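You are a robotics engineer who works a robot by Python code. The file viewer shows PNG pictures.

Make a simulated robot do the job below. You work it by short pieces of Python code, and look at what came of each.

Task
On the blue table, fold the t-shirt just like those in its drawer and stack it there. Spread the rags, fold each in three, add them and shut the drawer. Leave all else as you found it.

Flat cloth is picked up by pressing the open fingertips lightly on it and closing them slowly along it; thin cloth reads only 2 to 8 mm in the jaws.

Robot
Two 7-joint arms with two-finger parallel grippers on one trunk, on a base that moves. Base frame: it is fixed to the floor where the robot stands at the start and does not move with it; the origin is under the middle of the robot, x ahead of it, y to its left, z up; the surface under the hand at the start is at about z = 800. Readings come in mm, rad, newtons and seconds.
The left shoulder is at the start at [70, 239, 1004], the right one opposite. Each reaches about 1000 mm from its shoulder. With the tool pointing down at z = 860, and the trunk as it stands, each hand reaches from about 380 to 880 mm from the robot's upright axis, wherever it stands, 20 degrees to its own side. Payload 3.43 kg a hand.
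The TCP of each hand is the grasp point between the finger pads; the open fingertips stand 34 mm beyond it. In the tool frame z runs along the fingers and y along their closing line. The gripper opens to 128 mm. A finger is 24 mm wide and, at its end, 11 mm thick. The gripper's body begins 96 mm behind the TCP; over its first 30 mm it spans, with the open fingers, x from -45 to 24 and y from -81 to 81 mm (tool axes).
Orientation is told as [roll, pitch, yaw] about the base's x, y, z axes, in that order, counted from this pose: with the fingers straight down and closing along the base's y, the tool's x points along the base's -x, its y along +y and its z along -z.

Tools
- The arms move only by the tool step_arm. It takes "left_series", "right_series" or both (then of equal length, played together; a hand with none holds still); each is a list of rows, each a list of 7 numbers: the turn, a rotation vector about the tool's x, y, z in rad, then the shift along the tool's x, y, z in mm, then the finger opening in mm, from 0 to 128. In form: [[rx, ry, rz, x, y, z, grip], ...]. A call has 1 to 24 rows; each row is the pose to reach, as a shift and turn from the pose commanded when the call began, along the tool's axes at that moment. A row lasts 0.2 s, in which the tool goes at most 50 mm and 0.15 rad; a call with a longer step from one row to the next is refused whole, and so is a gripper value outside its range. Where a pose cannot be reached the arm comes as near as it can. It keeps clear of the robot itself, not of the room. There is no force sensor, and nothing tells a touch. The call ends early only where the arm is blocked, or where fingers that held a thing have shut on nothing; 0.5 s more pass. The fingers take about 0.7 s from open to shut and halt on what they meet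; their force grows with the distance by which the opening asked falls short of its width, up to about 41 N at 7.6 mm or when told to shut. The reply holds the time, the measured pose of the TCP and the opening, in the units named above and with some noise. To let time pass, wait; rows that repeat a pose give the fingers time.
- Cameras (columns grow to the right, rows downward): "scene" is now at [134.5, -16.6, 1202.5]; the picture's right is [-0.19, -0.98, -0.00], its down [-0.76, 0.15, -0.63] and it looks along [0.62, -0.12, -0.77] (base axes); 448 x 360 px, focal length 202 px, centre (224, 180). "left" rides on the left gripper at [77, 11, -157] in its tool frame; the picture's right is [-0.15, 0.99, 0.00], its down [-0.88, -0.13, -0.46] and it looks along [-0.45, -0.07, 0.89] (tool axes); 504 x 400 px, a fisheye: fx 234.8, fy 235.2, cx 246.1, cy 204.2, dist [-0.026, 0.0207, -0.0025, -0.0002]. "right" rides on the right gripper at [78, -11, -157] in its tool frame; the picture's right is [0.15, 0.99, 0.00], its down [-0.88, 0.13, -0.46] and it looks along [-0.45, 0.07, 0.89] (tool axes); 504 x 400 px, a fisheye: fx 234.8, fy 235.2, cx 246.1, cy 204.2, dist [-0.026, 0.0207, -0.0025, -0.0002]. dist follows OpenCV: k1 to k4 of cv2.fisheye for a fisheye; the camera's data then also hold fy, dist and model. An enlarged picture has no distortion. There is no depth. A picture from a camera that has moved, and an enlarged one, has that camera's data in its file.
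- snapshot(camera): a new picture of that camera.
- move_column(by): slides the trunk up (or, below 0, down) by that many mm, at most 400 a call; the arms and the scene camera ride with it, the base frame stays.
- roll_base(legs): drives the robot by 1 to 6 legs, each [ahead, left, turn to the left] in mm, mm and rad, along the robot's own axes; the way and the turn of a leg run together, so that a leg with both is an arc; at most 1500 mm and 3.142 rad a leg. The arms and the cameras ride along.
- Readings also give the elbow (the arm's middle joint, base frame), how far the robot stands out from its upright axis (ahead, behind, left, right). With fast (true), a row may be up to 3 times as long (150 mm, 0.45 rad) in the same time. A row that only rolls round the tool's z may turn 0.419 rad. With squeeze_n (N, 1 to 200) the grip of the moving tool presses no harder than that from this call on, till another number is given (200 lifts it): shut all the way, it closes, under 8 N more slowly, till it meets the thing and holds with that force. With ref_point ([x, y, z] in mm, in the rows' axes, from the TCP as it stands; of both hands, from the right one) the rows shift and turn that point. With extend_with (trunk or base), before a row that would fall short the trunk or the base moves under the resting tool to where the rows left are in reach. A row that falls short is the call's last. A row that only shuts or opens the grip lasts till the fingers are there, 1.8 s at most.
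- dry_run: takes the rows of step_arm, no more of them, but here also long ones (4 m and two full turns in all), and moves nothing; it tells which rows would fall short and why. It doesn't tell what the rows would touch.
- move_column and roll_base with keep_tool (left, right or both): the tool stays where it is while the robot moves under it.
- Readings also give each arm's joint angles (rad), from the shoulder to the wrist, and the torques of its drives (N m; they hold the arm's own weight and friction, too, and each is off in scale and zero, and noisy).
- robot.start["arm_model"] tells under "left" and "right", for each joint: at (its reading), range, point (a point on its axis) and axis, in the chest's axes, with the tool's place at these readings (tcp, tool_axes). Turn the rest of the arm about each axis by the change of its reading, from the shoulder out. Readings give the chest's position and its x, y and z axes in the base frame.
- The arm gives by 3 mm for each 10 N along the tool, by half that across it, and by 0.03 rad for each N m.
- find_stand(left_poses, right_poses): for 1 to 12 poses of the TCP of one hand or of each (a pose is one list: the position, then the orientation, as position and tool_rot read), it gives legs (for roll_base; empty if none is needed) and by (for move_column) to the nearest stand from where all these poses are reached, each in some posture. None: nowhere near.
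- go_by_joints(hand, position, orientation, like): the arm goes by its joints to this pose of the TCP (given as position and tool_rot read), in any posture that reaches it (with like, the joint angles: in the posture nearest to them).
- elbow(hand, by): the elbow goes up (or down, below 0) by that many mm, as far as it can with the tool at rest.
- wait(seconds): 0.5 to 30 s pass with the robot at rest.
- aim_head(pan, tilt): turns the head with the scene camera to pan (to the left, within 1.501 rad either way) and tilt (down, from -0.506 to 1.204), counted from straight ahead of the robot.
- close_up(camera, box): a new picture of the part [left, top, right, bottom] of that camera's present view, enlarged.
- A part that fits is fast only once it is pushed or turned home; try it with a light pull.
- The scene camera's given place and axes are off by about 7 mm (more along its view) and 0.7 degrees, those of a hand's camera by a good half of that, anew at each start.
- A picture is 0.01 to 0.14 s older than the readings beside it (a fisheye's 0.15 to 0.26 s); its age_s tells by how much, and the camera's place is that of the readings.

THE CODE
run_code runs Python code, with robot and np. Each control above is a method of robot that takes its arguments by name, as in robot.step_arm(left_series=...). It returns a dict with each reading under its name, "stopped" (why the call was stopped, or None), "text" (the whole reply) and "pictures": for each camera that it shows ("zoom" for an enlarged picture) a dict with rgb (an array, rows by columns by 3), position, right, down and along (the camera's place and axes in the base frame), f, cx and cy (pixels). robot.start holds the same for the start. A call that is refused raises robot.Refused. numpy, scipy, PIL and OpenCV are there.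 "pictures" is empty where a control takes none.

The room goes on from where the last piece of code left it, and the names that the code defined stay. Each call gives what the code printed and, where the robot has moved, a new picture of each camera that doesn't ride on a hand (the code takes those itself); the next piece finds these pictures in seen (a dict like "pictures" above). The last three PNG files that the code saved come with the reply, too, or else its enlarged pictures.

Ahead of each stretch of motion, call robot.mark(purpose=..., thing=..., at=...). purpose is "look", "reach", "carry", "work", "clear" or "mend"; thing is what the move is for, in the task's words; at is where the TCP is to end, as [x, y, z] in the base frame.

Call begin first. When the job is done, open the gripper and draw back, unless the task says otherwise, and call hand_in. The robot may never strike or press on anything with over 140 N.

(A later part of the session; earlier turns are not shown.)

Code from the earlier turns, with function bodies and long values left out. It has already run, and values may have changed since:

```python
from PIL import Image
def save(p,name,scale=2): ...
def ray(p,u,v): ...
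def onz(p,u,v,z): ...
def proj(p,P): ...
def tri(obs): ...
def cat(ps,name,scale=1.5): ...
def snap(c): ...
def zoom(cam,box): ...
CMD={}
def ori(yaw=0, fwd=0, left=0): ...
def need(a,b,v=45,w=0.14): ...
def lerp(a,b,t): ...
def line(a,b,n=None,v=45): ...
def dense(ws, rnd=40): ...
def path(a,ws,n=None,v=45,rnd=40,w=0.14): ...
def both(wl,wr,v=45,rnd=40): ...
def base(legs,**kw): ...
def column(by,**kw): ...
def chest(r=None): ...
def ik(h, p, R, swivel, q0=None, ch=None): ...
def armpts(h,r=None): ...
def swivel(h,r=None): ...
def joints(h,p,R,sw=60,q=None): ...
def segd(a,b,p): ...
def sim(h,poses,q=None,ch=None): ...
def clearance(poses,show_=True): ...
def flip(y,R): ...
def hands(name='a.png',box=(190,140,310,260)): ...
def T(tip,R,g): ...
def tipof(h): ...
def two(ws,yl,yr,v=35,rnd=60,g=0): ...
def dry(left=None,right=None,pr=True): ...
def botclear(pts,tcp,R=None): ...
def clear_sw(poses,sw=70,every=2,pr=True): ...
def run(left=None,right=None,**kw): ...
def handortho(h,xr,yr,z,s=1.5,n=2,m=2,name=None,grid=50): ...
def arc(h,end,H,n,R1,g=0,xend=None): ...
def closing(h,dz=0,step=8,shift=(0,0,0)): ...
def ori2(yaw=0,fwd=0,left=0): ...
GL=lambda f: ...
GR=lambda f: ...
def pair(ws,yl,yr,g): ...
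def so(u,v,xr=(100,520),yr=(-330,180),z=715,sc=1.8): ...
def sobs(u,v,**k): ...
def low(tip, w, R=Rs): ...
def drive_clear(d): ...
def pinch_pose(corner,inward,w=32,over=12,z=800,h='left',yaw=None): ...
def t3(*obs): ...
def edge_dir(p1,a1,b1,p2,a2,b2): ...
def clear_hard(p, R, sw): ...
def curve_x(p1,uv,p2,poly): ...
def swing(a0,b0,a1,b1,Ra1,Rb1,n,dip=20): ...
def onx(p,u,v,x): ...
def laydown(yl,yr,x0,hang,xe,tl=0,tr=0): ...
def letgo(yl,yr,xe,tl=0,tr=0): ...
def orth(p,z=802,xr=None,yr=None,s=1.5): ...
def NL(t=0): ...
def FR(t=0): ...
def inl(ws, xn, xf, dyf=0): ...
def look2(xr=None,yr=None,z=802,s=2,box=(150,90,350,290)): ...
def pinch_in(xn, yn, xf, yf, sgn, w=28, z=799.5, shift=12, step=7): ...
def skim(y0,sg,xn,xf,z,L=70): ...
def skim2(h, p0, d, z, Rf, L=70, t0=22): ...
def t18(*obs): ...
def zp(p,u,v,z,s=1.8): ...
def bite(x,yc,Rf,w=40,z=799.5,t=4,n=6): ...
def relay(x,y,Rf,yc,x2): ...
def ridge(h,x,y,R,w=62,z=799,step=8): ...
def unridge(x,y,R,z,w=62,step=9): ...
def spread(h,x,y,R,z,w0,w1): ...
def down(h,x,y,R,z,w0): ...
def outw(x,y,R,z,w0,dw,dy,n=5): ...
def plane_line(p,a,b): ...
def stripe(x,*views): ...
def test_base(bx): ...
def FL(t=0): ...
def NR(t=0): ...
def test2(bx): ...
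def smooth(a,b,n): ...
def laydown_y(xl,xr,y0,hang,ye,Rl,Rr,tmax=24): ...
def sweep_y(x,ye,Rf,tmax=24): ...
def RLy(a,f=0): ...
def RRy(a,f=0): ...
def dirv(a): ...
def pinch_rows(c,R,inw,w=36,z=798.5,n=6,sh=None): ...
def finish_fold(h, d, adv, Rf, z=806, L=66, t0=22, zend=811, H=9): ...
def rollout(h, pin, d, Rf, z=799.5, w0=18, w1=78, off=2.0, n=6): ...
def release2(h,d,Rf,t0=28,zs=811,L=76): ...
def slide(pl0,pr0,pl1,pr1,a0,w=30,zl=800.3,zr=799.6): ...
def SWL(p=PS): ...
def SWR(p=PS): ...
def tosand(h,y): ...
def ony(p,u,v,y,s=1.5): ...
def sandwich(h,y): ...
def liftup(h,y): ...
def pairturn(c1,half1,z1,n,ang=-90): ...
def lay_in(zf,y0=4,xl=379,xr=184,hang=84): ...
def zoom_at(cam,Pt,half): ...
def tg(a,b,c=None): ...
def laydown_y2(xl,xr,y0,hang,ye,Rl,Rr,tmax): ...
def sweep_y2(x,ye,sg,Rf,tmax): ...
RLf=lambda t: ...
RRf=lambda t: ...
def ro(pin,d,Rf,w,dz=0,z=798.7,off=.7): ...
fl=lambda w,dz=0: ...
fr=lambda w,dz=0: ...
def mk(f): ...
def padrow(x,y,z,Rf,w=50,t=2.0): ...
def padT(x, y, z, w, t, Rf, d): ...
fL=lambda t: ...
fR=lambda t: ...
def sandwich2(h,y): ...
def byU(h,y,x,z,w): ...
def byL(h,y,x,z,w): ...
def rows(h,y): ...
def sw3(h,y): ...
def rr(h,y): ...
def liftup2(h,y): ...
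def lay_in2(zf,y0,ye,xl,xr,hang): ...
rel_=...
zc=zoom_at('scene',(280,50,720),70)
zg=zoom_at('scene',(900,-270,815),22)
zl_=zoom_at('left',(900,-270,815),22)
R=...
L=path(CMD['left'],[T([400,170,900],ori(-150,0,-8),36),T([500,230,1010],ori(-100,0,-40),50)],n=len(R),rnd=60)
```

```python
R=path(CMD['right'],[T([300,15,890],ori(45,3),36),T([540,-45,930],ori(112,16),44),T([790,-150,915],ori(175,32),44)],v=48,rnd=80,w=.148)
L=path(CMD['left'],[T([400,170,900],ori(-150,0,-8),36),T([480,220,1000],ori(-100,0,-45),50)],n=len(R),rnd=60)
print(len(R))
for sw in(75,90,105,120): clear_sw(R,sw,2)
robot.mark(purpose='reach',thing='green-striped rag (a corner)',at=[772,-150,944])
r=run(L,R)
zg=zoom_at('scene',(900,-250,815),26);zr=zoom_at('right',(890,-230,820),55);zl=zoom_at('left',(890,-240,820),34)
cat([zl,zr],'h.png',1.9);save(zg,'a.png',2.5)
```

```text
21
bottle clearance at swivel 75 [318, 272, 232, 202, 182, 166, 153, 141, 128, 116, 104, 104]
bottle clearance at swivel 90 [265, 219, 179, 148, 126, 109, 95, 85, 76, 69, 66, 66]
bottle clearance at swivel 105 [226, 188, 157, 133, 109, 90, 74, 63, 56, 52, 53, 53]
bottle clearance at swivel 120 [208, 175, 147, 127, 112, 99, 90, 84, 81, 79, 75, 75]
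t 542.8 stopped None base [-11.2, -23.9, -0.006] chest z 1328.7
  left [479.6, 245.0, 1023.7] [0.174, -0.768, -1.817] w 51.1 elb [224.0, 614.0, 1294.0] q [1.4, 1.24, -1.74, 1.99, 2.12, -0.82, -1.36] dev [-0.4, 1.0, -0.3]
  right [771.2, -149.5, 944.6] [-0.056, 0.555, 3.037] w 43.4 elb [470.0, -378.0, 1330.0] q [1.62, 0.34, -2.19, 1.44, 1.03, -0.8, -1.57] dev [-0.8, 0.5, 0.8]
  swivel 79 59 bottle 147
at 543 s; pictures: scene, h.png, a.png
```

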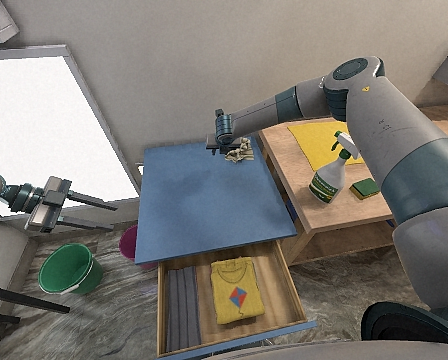

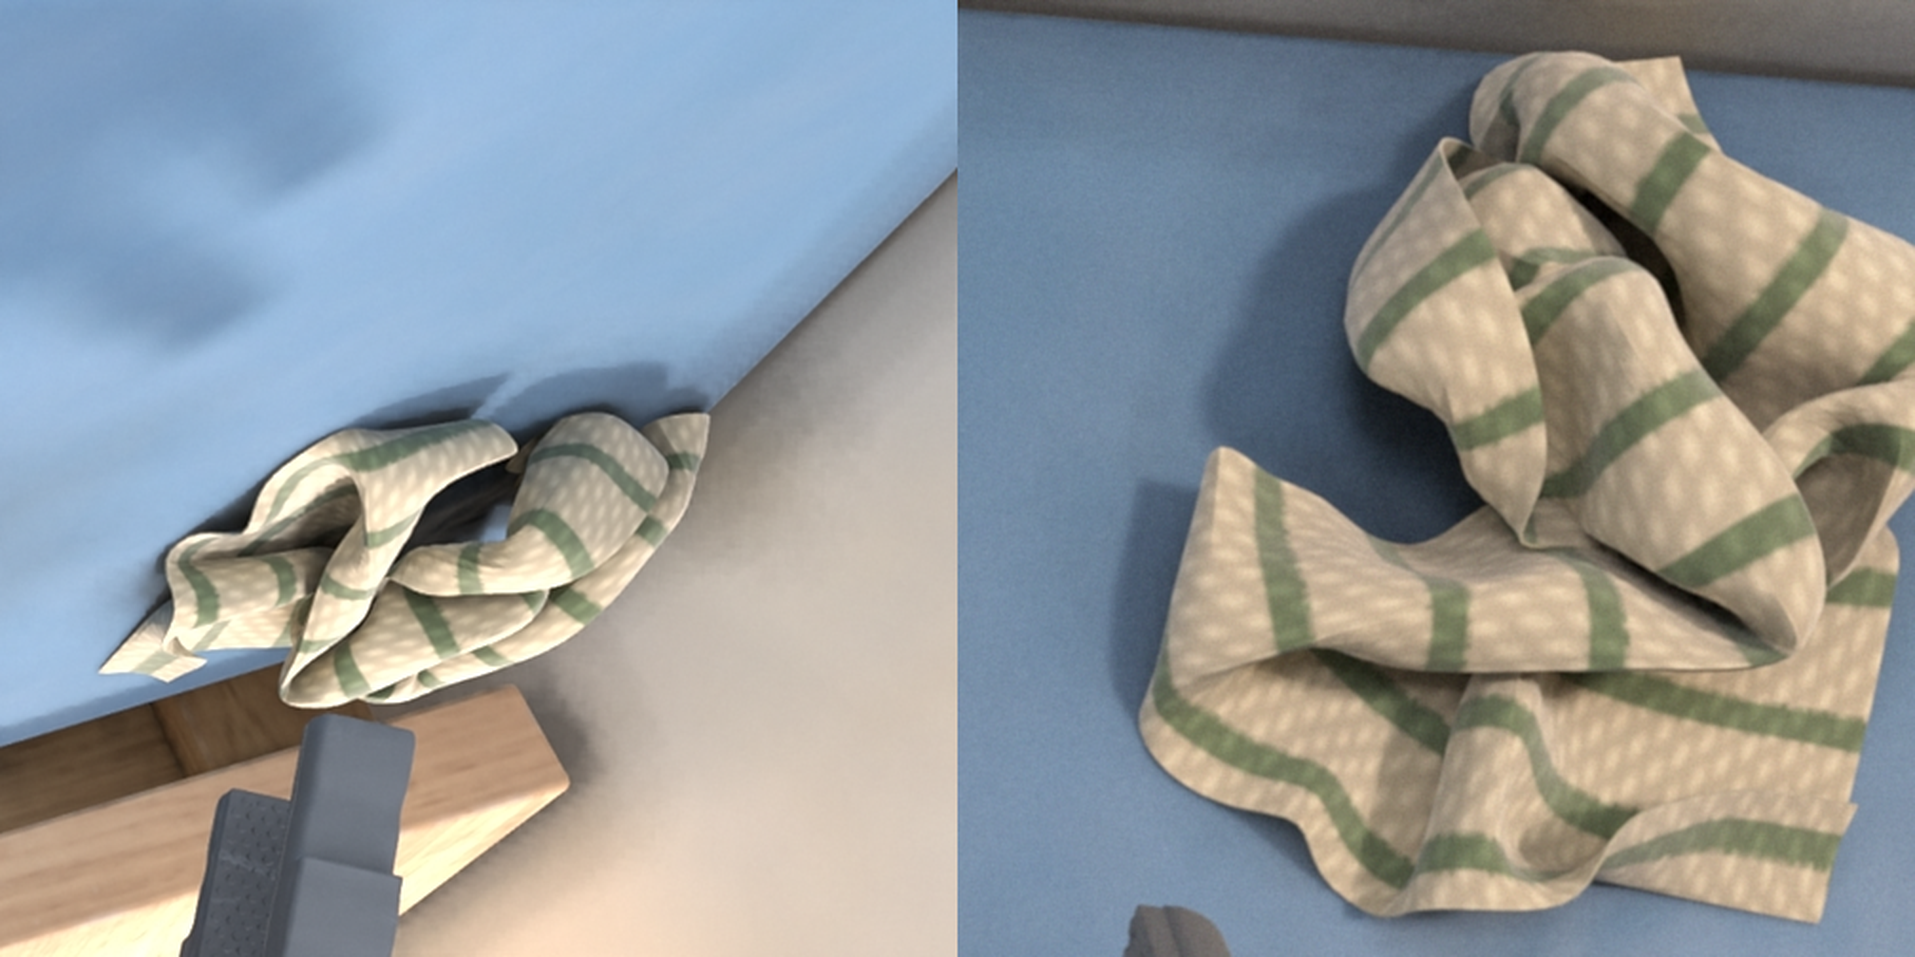

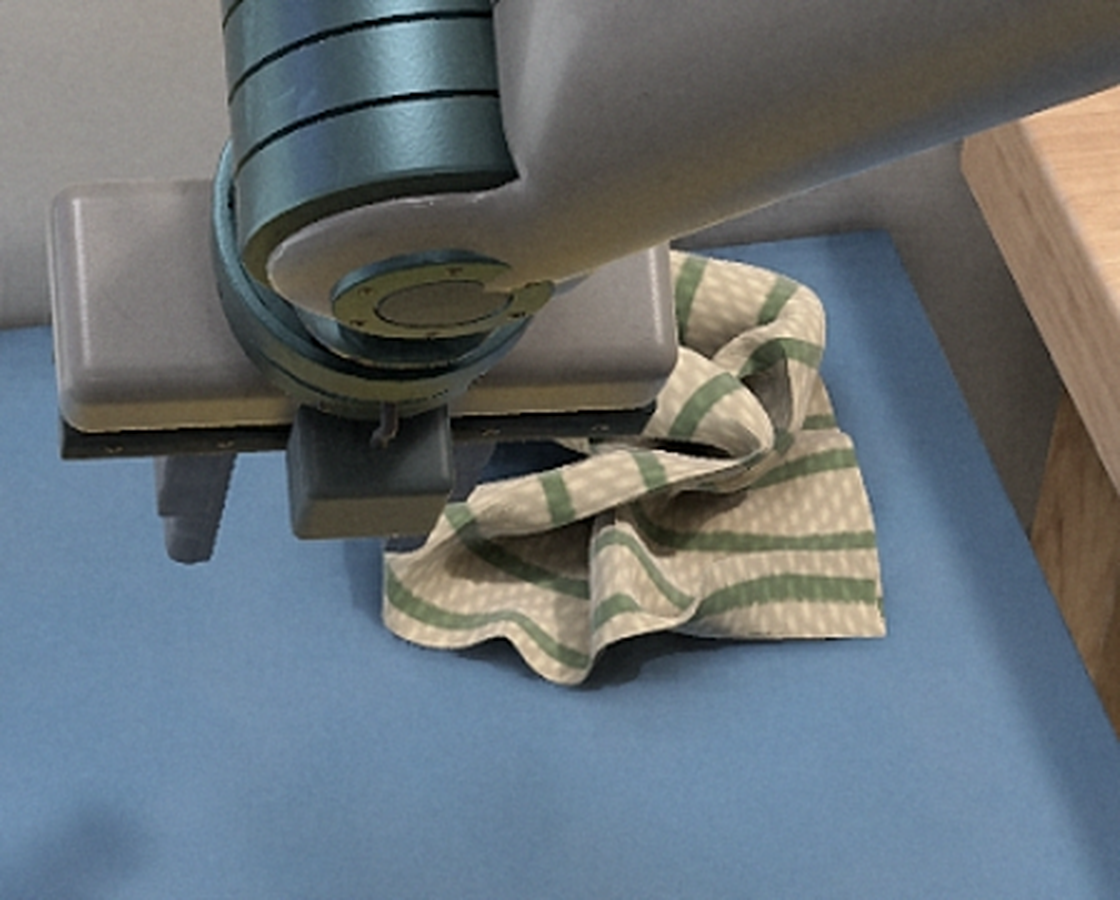

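```python
def t19(*obs): return tri([(p,u/1.9,v/1.9) for p,u,v in obs])
print('corner',t19((zl,517,450),(zr,1220-958,449)))
print('stripe2 end',t19((zl,418,518),(zr,1266-958,470)))
print('bend of short edge',t19((zl,345,430),(zr,1142-958,720)))
print('wave top',t19((zl,245,530),(zr,1300-958,820)))
print('stripe2 at ridge',t19((zl,368,540),(zr,1292-958,650)))
print('stripe3 at ridge',t19((zl,325,582),(zr,1448-958,668)))
print('flat corner',onz(zr,(1857-958)/1.9,803/1.9,808))
zr2=zoom_at('right',(885,-200,830),24);zl2=zoom_at('left',(885,-200,830),14);cat([zl2,zr2],'h.png',1.9)
```

```text
corner (array([ 909.1, -199.8,  820.6]), [1.3, 1.3])
stripe2 end (array([ 890.1, -209.5,  831. ]), [10.8, 10.8])
bend of short edge (array([ 861. , -189.2,  800.8]), [0.7, 0.7])
wave top (array([ 838.5, -220.8,  809.9]), [1.5, 1.5])
stripe2 at ridge (array([ 865.9, -213.3,  829.4]), [1.3, 1.3])
stripe3 at ridge (array([ 865.1, -243.9,  827.2]), [1.3, 1.3])
flat corner [ 850.60240429 -334.8280205   808.        ]
at 543 s; pictures: h.png
```

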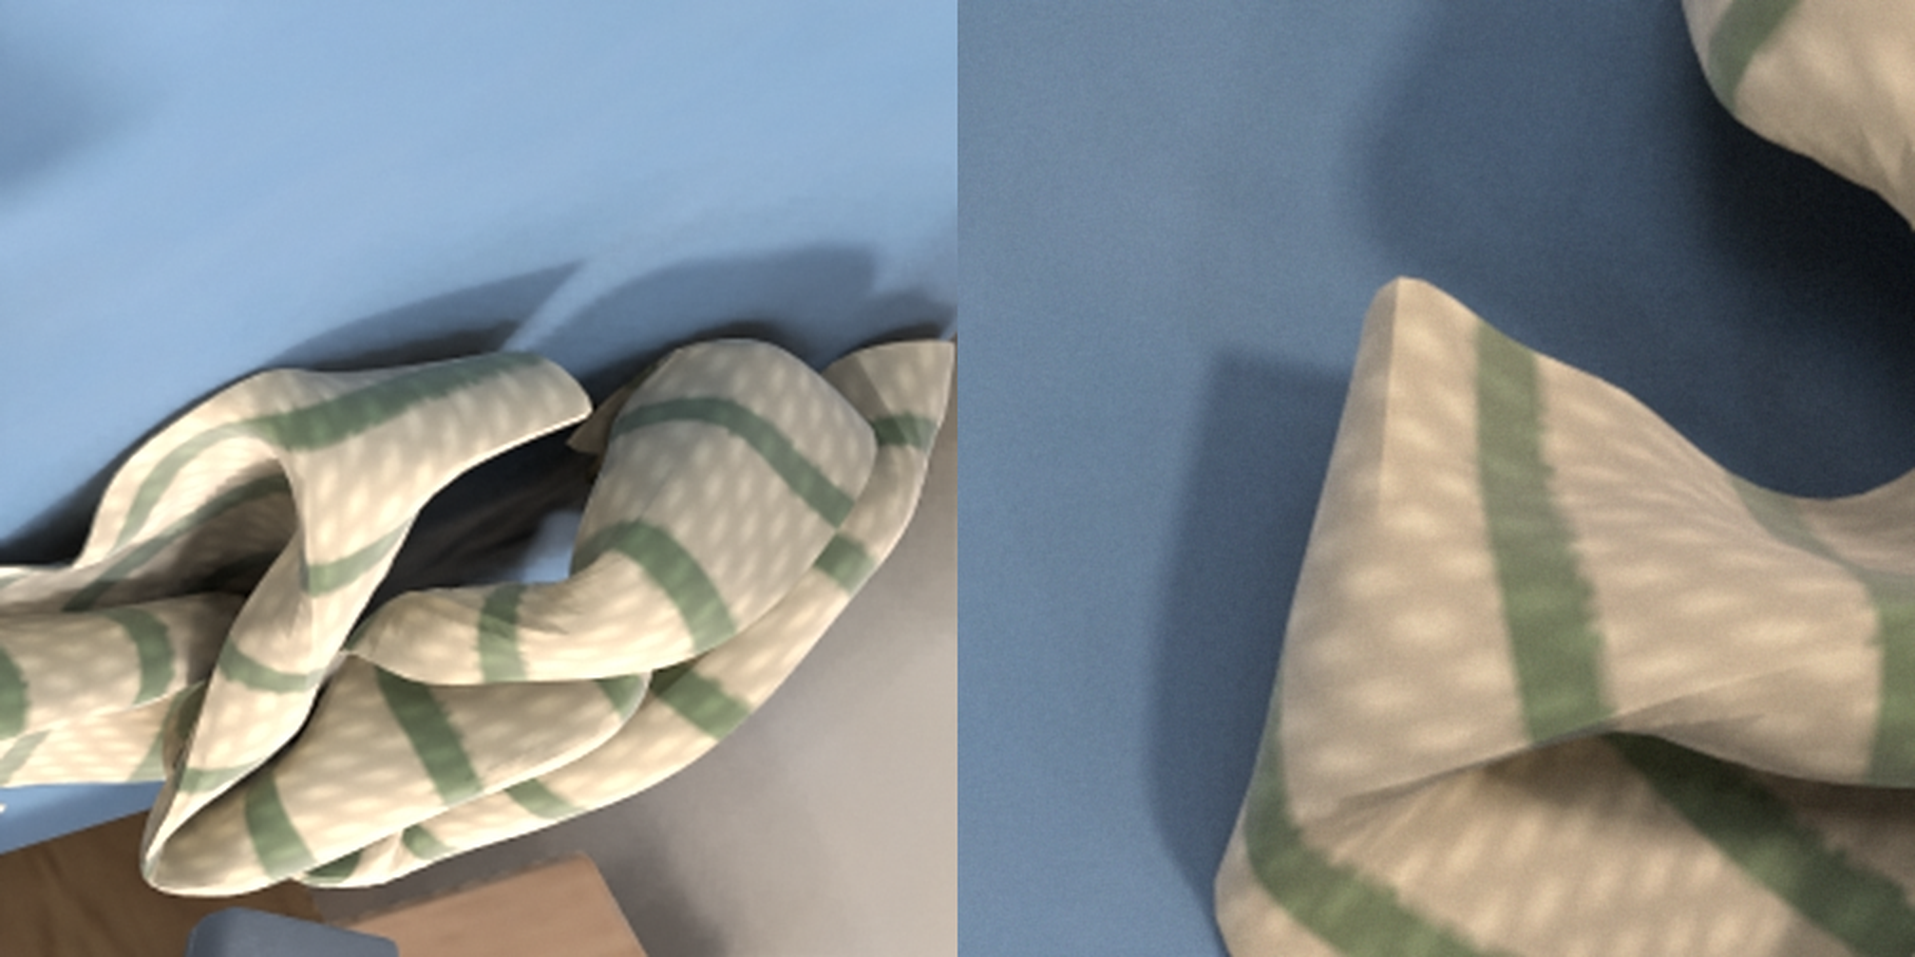

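```python
for f in(16,20,24,28):
    Rg=ori(176,f);print(f,end=' ');dry(None,[T([893,-203,808],Rg,40)])
Rg=ori(176,24)
for sw in(60,75,90): clear_sw([T([893,-203,808],Rg,40)],sw,1)
print(proj(zr,[[881,-185,808],[905,-185,808],[881,-221,808],[905,-221,808]])*1.9+[958,0])
```

```text
16 DRY right hand would fall short: row 1 (row 1: the arm is stretched; short by 32.0 mm and 0.052 rad; the last pose is in reach with the trunk moved by -150.0 mm; with extend_with the robot looks for a place from which the rows are in reach)
20 DRY right hand would fall short: row 1 (row 1: the arm is stretched; short by 21.0 mm and 0.017 rad; the last pose is in reach with the trunk moved by -100.0 mm; with extend_with the robot looks for a place from which the rows are in reach)
24 DRY right hand would fall short: row 1 (row 1: the arm is stretched; short by 9.0 mm and 0.0 rad; the last pose is in reach with the trunk moved by -50.0 mm; with extend_with the robot looks for a place from which the rows are in reach)
28 DRY every row is in reach
bottle clearance at swivel 60 [171, 171]
bottle clearance at swivel 75 [168, 168]
bottle clearance at swivel 90 [167, 167]
[[1131.939354    614.56440564]
 [1136.68839937  500.80291003]
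 [1307.73543499  625.08052544]
 [1311.40091094  511.55384519]]
at 543 s; pictures: scene
```

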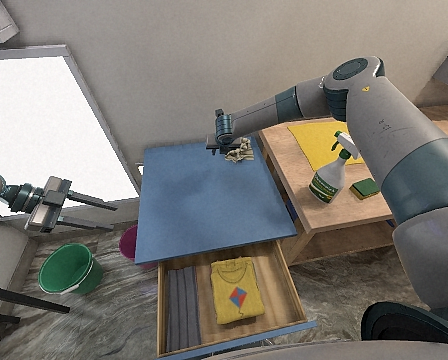

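```python
Rg=ori(178,31)
robot.mark(purpose='reach',thing='green-striped rag (a corner)',at=[877,-200,838])
R=path(CMD['right'],[T([878,-200,862],Rg,40),T([893,-202,824],Rg,38)],v=36,rnd=25)+[T([895,-202,809.5],Rg,38)]
r=run(None,R)
zr=zoom('right',(180,130,320,270));zl=zoom_at('left',(893,-205,820),18);cat([zl,zr],'h.png',1.7)
```

```text
t 545.6 stopped None base [-11.2, -23.9, -0.006] chest z 1328.4
  left [479.3, 244.3, 1023.6] [0.174, -0.768, -1.817] w 51.1 elb [224.0, 614.0, 1294.0] q [1.4, 1.24, -1.74, 1.99, 2.12, -0.82, -1.35] dev [-0.7, 0.3, -0.4]
  right [877.4, -202.0, 839.4] [-0.024, 0.543, 3.101] w 37.2 elb [464.0, -299.0, 1197.0] q [1.29, 0.16, -2.0, 0.59, 1.44, -0.6, -2.42] dev [-0.1, 0.0, 0.8]
  swivel 79 67 bottle 124
at 546 s; pictures: scene, h.png
```

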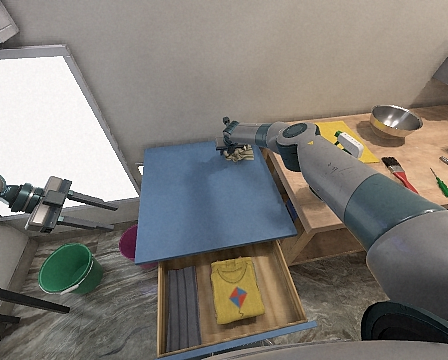

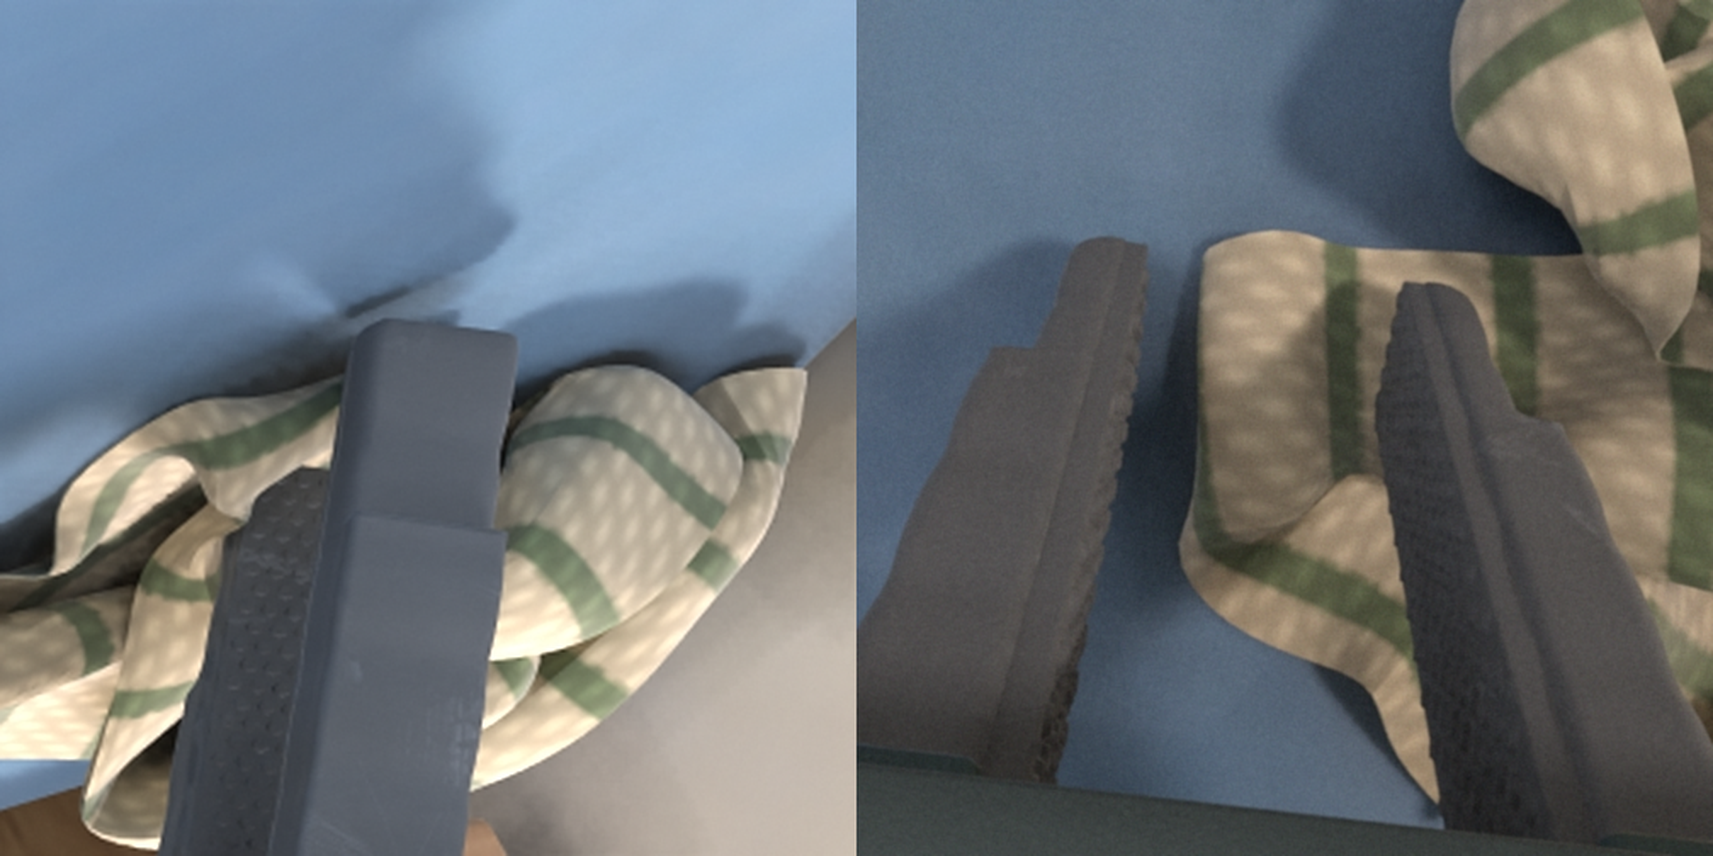

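```python
R=[T([897,-202,807],Rg,34)]+[T([897,-202-1.2*i,807],Rg,w) for i,w in enumerate([26,18,10,0,0])]
r=run(None,R)
zr=zoom('right',(180,130,320,270));zl=zoom_at('left',(893,-205,820),18);cat([zl,zr],'h.png',1.7)
```

```text
t 547.0 stopped None base [-11.2, -23.9, -0.006] chest z 1328.4
  left [479.3, 244.5, 1023.6] [0.174, -0.768, -1.817] w 51.1 elb [224.0, 614.0, 1294.0] q [1.4, 1.24, -1.74, 1.99, 2.12, -0.82, -1.35] dev [-0.7, 0.5, -0.4]
  right [879.6, -205.9, 837.6] [-0.023, 0.539, 3.103] w 2.2 elb [463.0, -295.0, 1192.0] q [1.28, 0.15, -1.98, 0.54, 1.46, -0.61, -2.48] dev [0.1, 0.9, 1.5]
  swivel 79 68 bottle 125
at 547 s; pictures: scene, h.png
```

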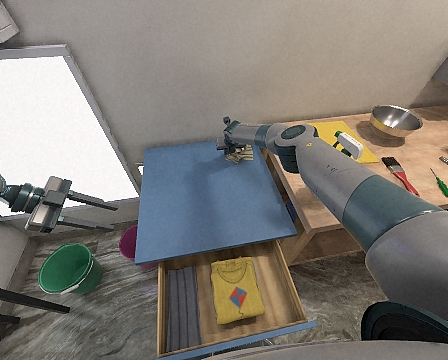

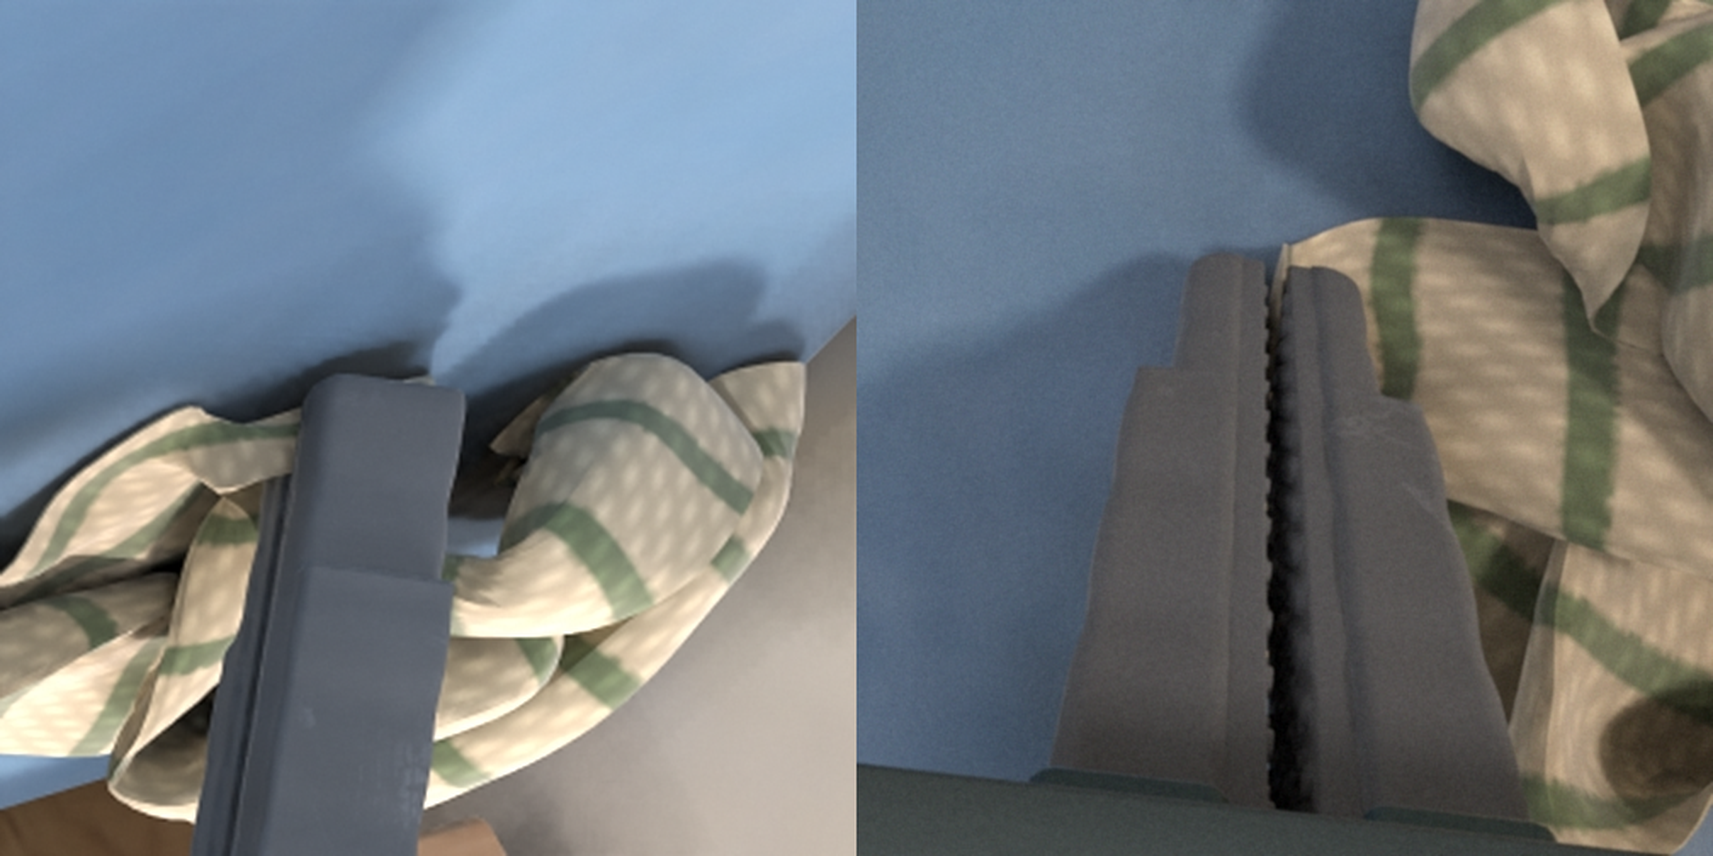

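```python
robot.mark(purpose='work',thing='green-striped rag (lift it by a corner to spread it)',at=[580,-40,1310])
R=path(CMD['right'],[T([872,-195,860],ori(174,30),0),T([790,-140,1040],ori(150,24),0),T([660,-70,1220],ori(118,10),0),T([590,-40,1280],ori(100,2),0)],v=42,rnd=70)
R=R[:-2]+smooth(R[-3],R[-1],4)
print(len(R))
for sw in(60,75,90): clear_sw(R,sw,2)
r=run(None,R)
r=robot.wait(seconds=1.5)
ps=[snap(c) for c in('scene','left','right')]
cat(ps,'a.png',1.3)
```

```text
17
bottle clearance at swivel 60 [119, 139, 183, 235, 288, 327, 358, 370, 381, 381]
bottle clearance at swivel 75 [103, 108, 143, 185, 228, 271, 310, 324, 337, 337]
bottle clearance at swivel 90 [95, 86, 103, 134, 172, 214, 255, 273, 290, 290]
t 551.8 stopped None base [-11.2, -23.9, -0.006] chest z 1329.2
  left [479.1, 243.9, 1023.8] [0.174, -0.768, -1.817] w 51.1 elb [224.0, 613.0, 1293.0] q [1.38, 1.24, -1.73, 1.99, 2.11, -0.83, -1.35] dev [-0.9, -0.1, -0.2]
  right [587.9, -39.9, 1314.4] [-0.031, 0.009, 1.749] w 2.2 elb [417.0, -341.0, 1549.0] q [2.14, 0.26, -1.82, 1.52, 2.09, -1.52, -0.58] dev [-0.9, 0.1, 0.4]
  swivel 79 66 bottle 365
at 554 s; pictures: scene, a.png
```

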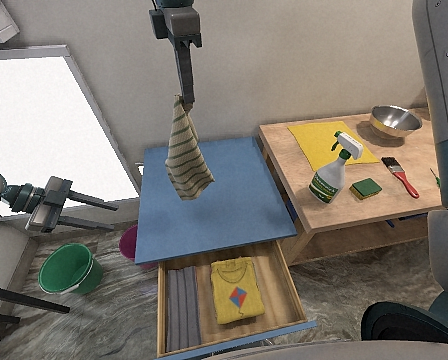

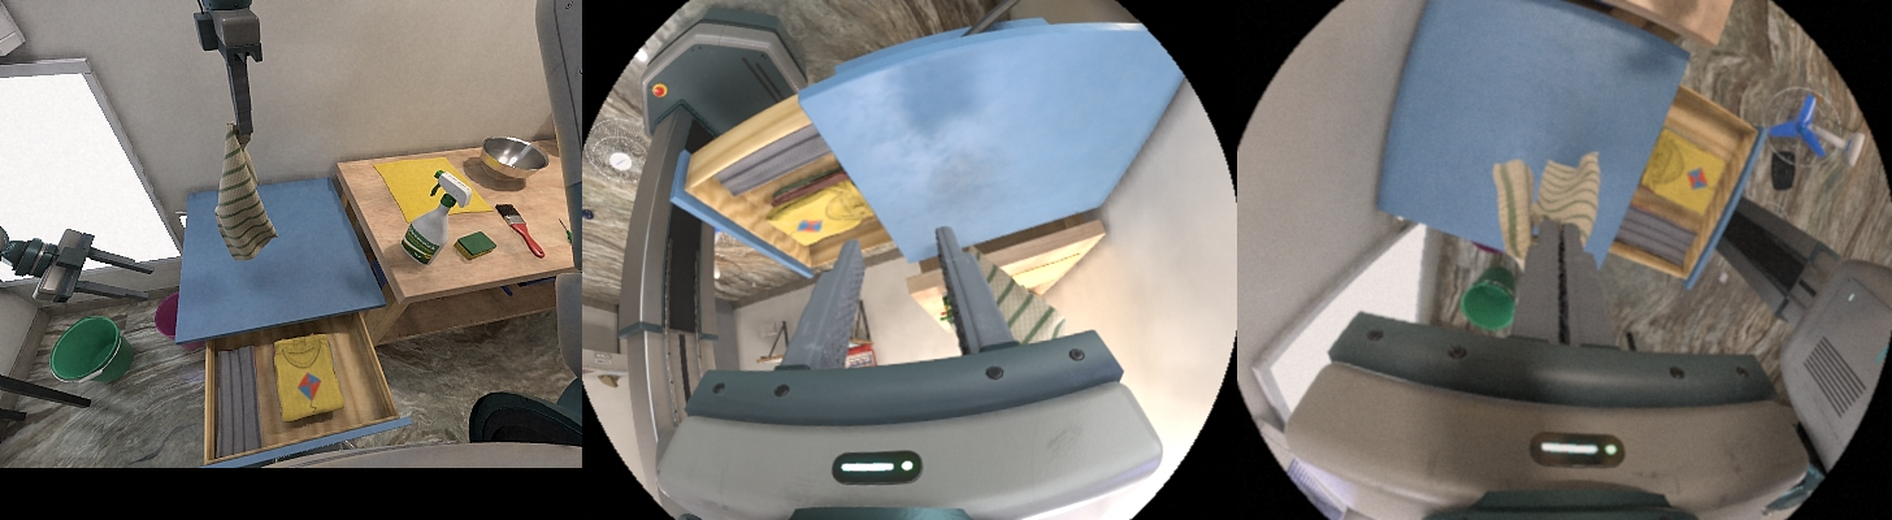

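```python
zs=zoom('scene',(120,85,260,215));zr=zoom('right',(180,100,300,220));zl=zoom('left',(260,160,400,300))
cat([zr,zl],'h.png',1.8);save(zs,'a.png',2.5)
```

```text
at 557 s; pictures: h.png, a.png
```

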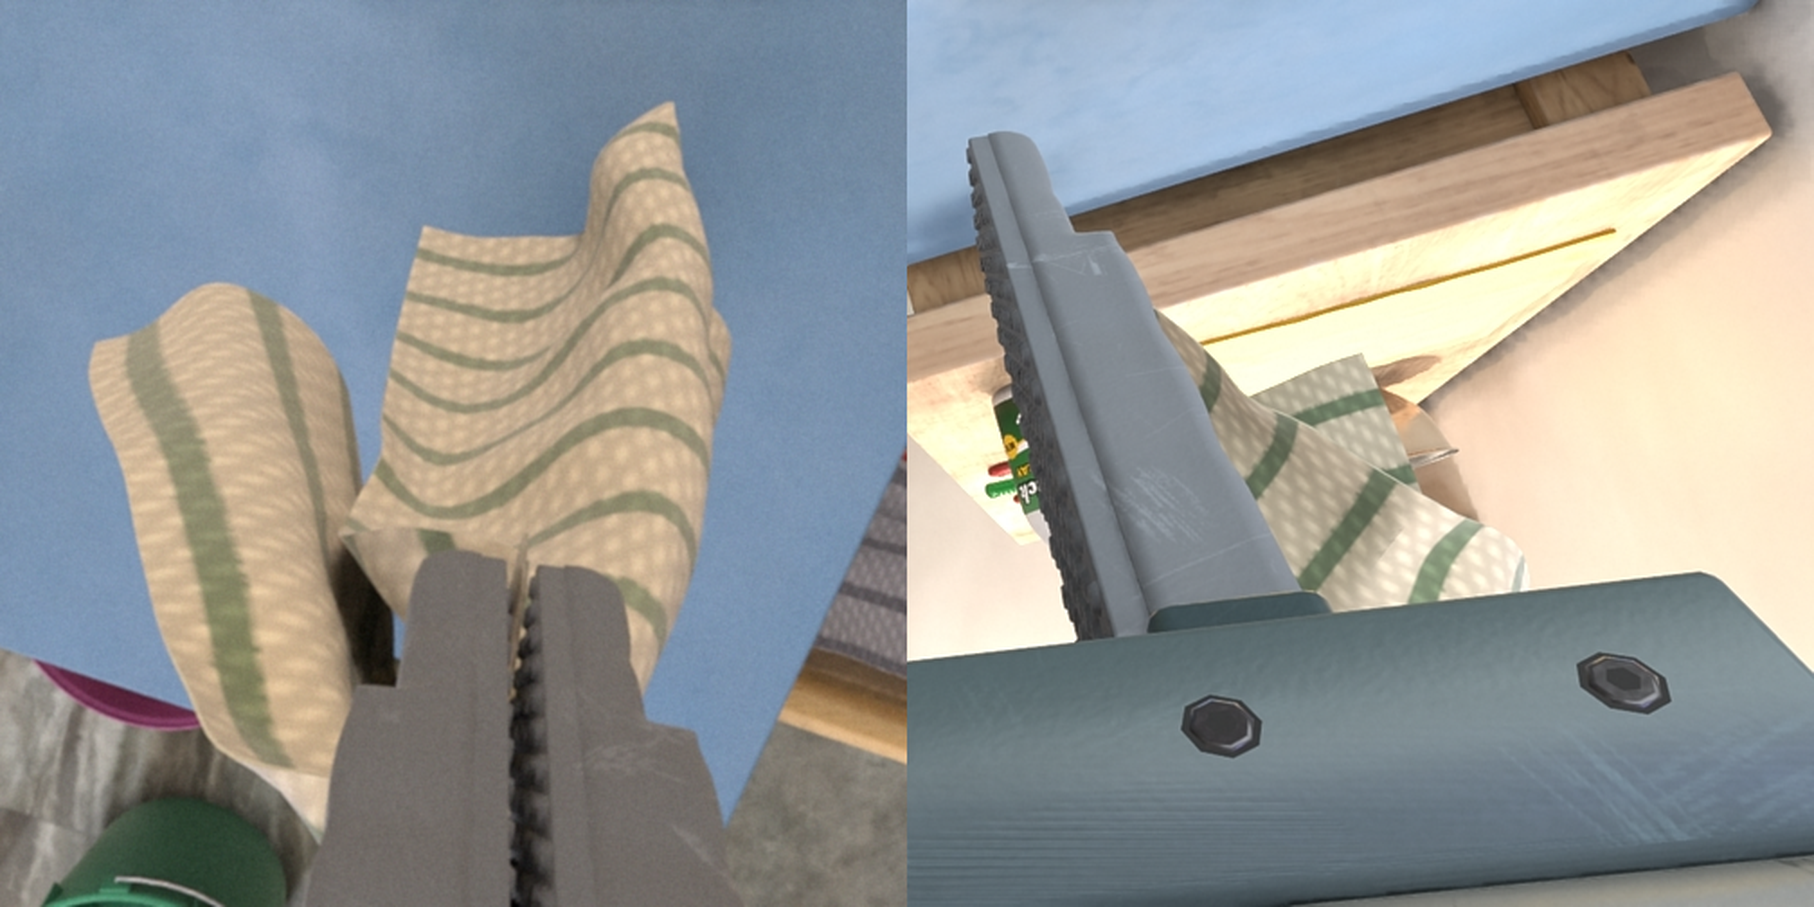

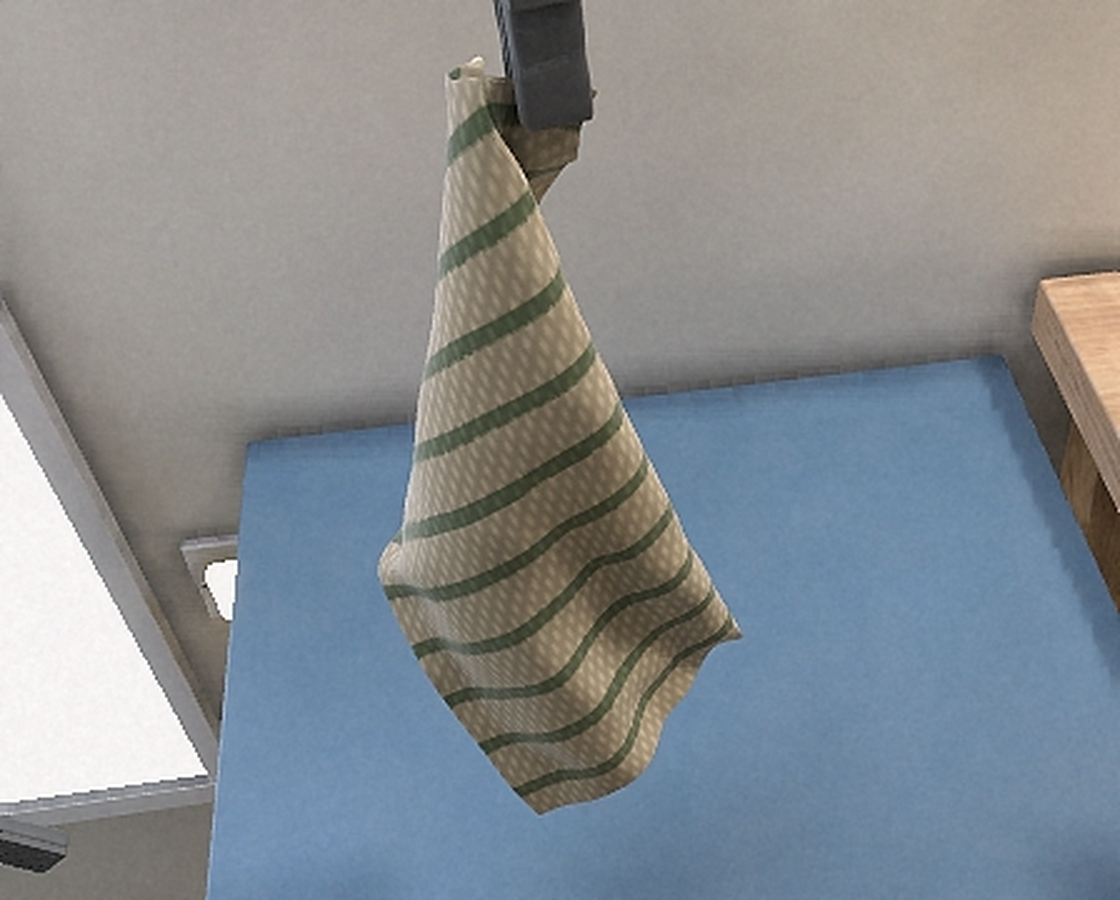

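```python
tp=tipof('right');print(tp)
def atdist(p,u,v,c,L_):
    o,dd=ray(p,u,v);b=(o-c)@dd;s=-b+np.sqrt(b*b-((o-c)@(o-c)-L_**2));return (o+s*dd).round(1)
print('short corner',[atdist(zr,93/1.8,343/1.8,tp,L_) for L_ in(210,228,245)])
print('stripe1 end',atdist(zr,145/1.8,330/1.8,tp,230),'bend',atdist(zr,215/1.8,283/1.8,tp,235),'edge up',atdist(zr,135/1.8,520/1.8,tp,160),atdist(zr,200/1.8,735/1.8,tp,80))
print('long corner',tri([(zr,424/1.8,227/1.8),(zs,742/2.5,636/2.5)]),tri([(zr,424/1.8,227/1.8),(zl,(1362-907)/1.8,354/1.8)]))
print('diag corner',tri([(zr,672/1.8,102/1.8),(zs,540/2.5,814/2.5)]))
print('a',tri([(zr,672/1.8,102/1.8),(zs,742/2.5,636/2.5)]),tri([(zr,424/1.8,227/1.8),(zs,540/2.5,814/2.5)]),tri([(zr,93/1.8,343/1.8),(zl,(1362-907)/1.8,354/1.8)]))
```

```text
[ 590.  -40. 1280.]
short corner [array([ 685.3,   -9. , 1095.5]), array([ 689. ,   -4.2, 1077.8]), array([6.9240e+02, 4.0000e-01, 1.0611e+03])]
stripe1 end [ 679.    -9.4 1070.2] bend [ 667.   -23.3 1058.6] edge up [ 658.9   10.7 1144.8] [ 626.9   11.  1230.7]
long corner (array([614.4, -72.5, 973.7]), [33.0, 33.0]) (array([ 622.2,  -45.4, 1004.3]), [1.2, 1.2])
diag corner (array([558. , -39.2, 906.6]), [54.6, 54.6])
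a (array([ 570.2,  -98. , 1009.7]), [1.1, 1.1]) (array([632.5,   5.8, 788.9]), [20.0, 20.0]) (array([ 6.5520e+02, -7.0000e-01,  1.0214e+03]), [45.5, 45.5])
at 557 s; pictures: none, as the robot has not moved
```

```python
robot.mark(purpose='reach',thing='green-striped rag (second corner)',at=[590,205,1130])
R=smooth(CMD['right'],T([590,-40,1280],ori(162,0),0),14)
L=smooth(CMD['left'],T([590,180,1118],ori(-90,0,-60),60),14)
r=run(L,R)
r=robot.wait(seconds=1.5)
zs=zoom('scene',(110,85,250,215));zr=zoom('right',(170,110,300,240));zl=zoom('left',(170,130,330,290))
cat([zr,zl],'h.png',1.8);save(zs,'a.png',2)
```

```text
t 560.5 stopped None base [-11.2, -23.9, -0.006] chest z 1329.8
  left [589.2, 210.4, 1134.6] [0.007, -1.052, -1.576] w 60.1 elb [291.0, 578.0, 1299.0] q [1.44, 1.07, -1.59, 1.67, 2.52, -0.98, -1.36] dev [-0.8, 1.0, -0.4]
  right [588.8, -40.3, 1314.2] [-0.002, -0.002, 2.826] w 2.2 elb [437.0, -346.0, 1512.0] q [2.02, 0.28, -1.65, 1.49, 2.0, -1.65, -1.62] dev [-1.2, -0.3, 0.2]
  swivel 87 77 bottle 334
at 562 s; pictures: scene, h.png, a.png
```

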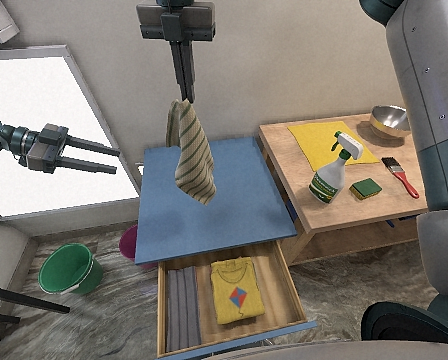

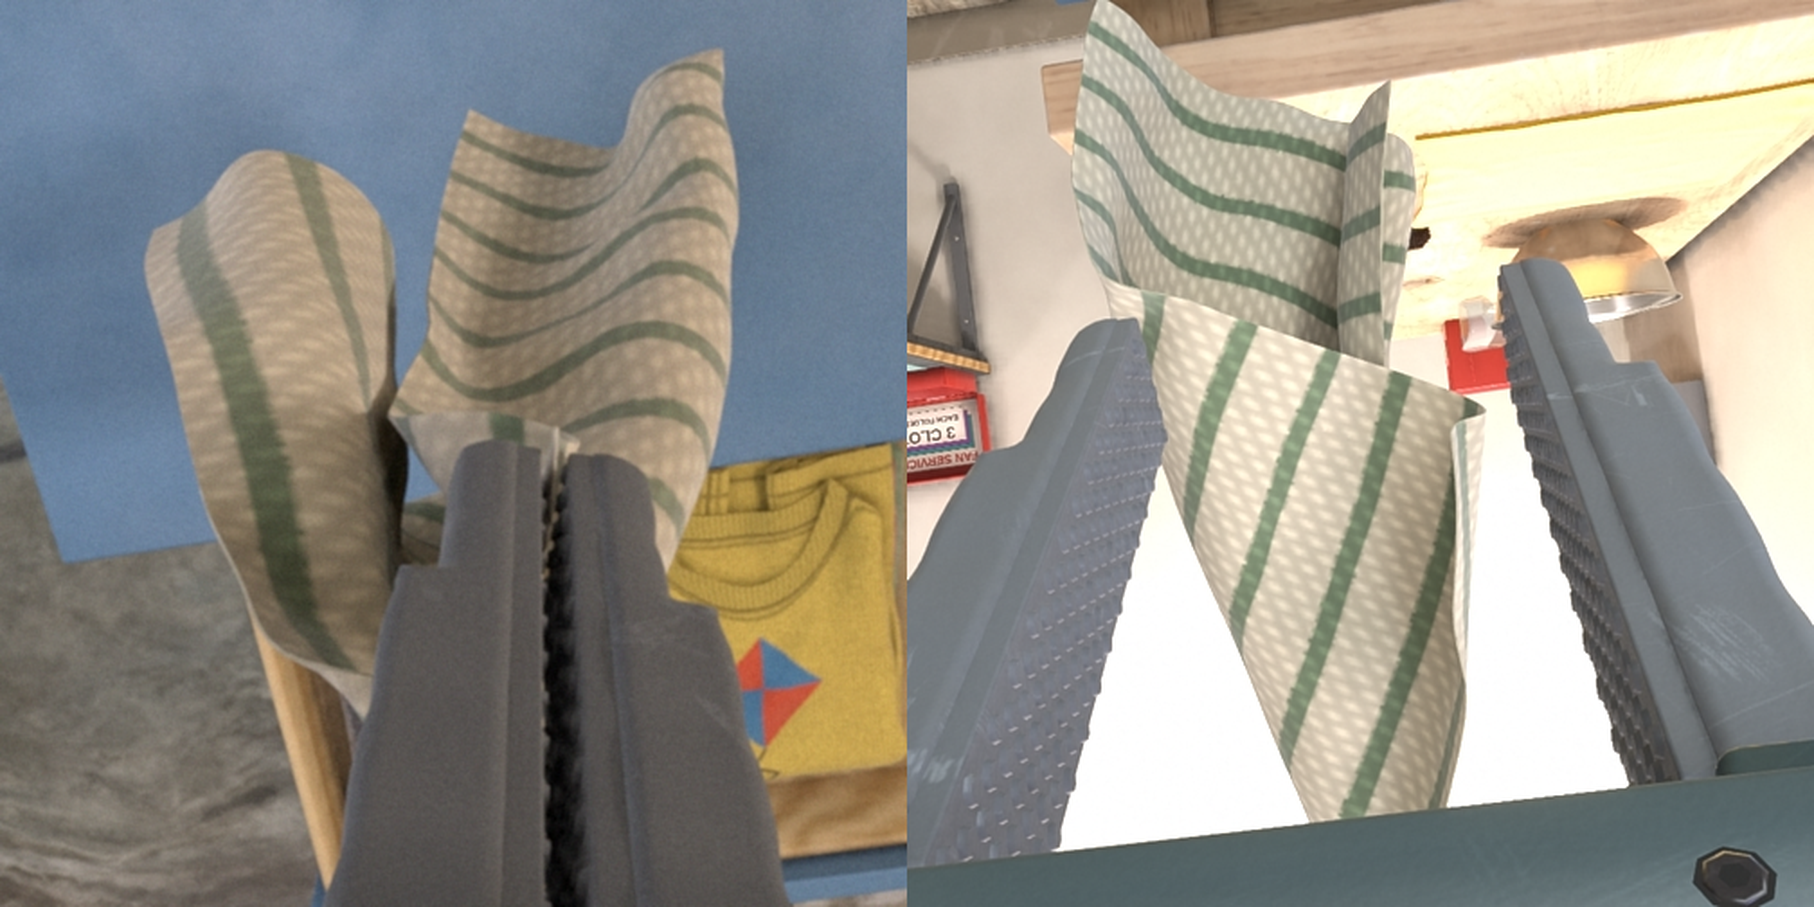

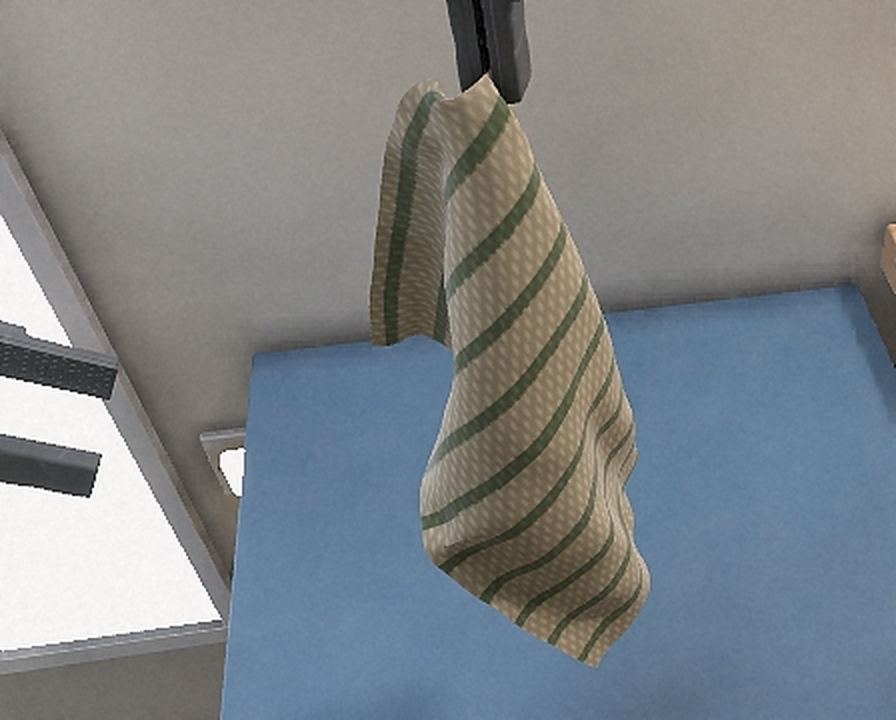

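```python
time_=None
zs=zoom('scene',(110,85,250,215));zr=zoom('right',(170,110,300,240));zl=zoom('left',(170,130,330,290))
cat([zr,zl],'h.png',1.8);save(zs,'a.png',2)
zz=zoom('left',(150,175,200,225));Image.fromarray(zz['rgb']).rotate(180).resize((1000,1000),Image.LANCZOS).save('o.png')
```

```text
at 562 s; pictures: h.png, a.png, o.png
```

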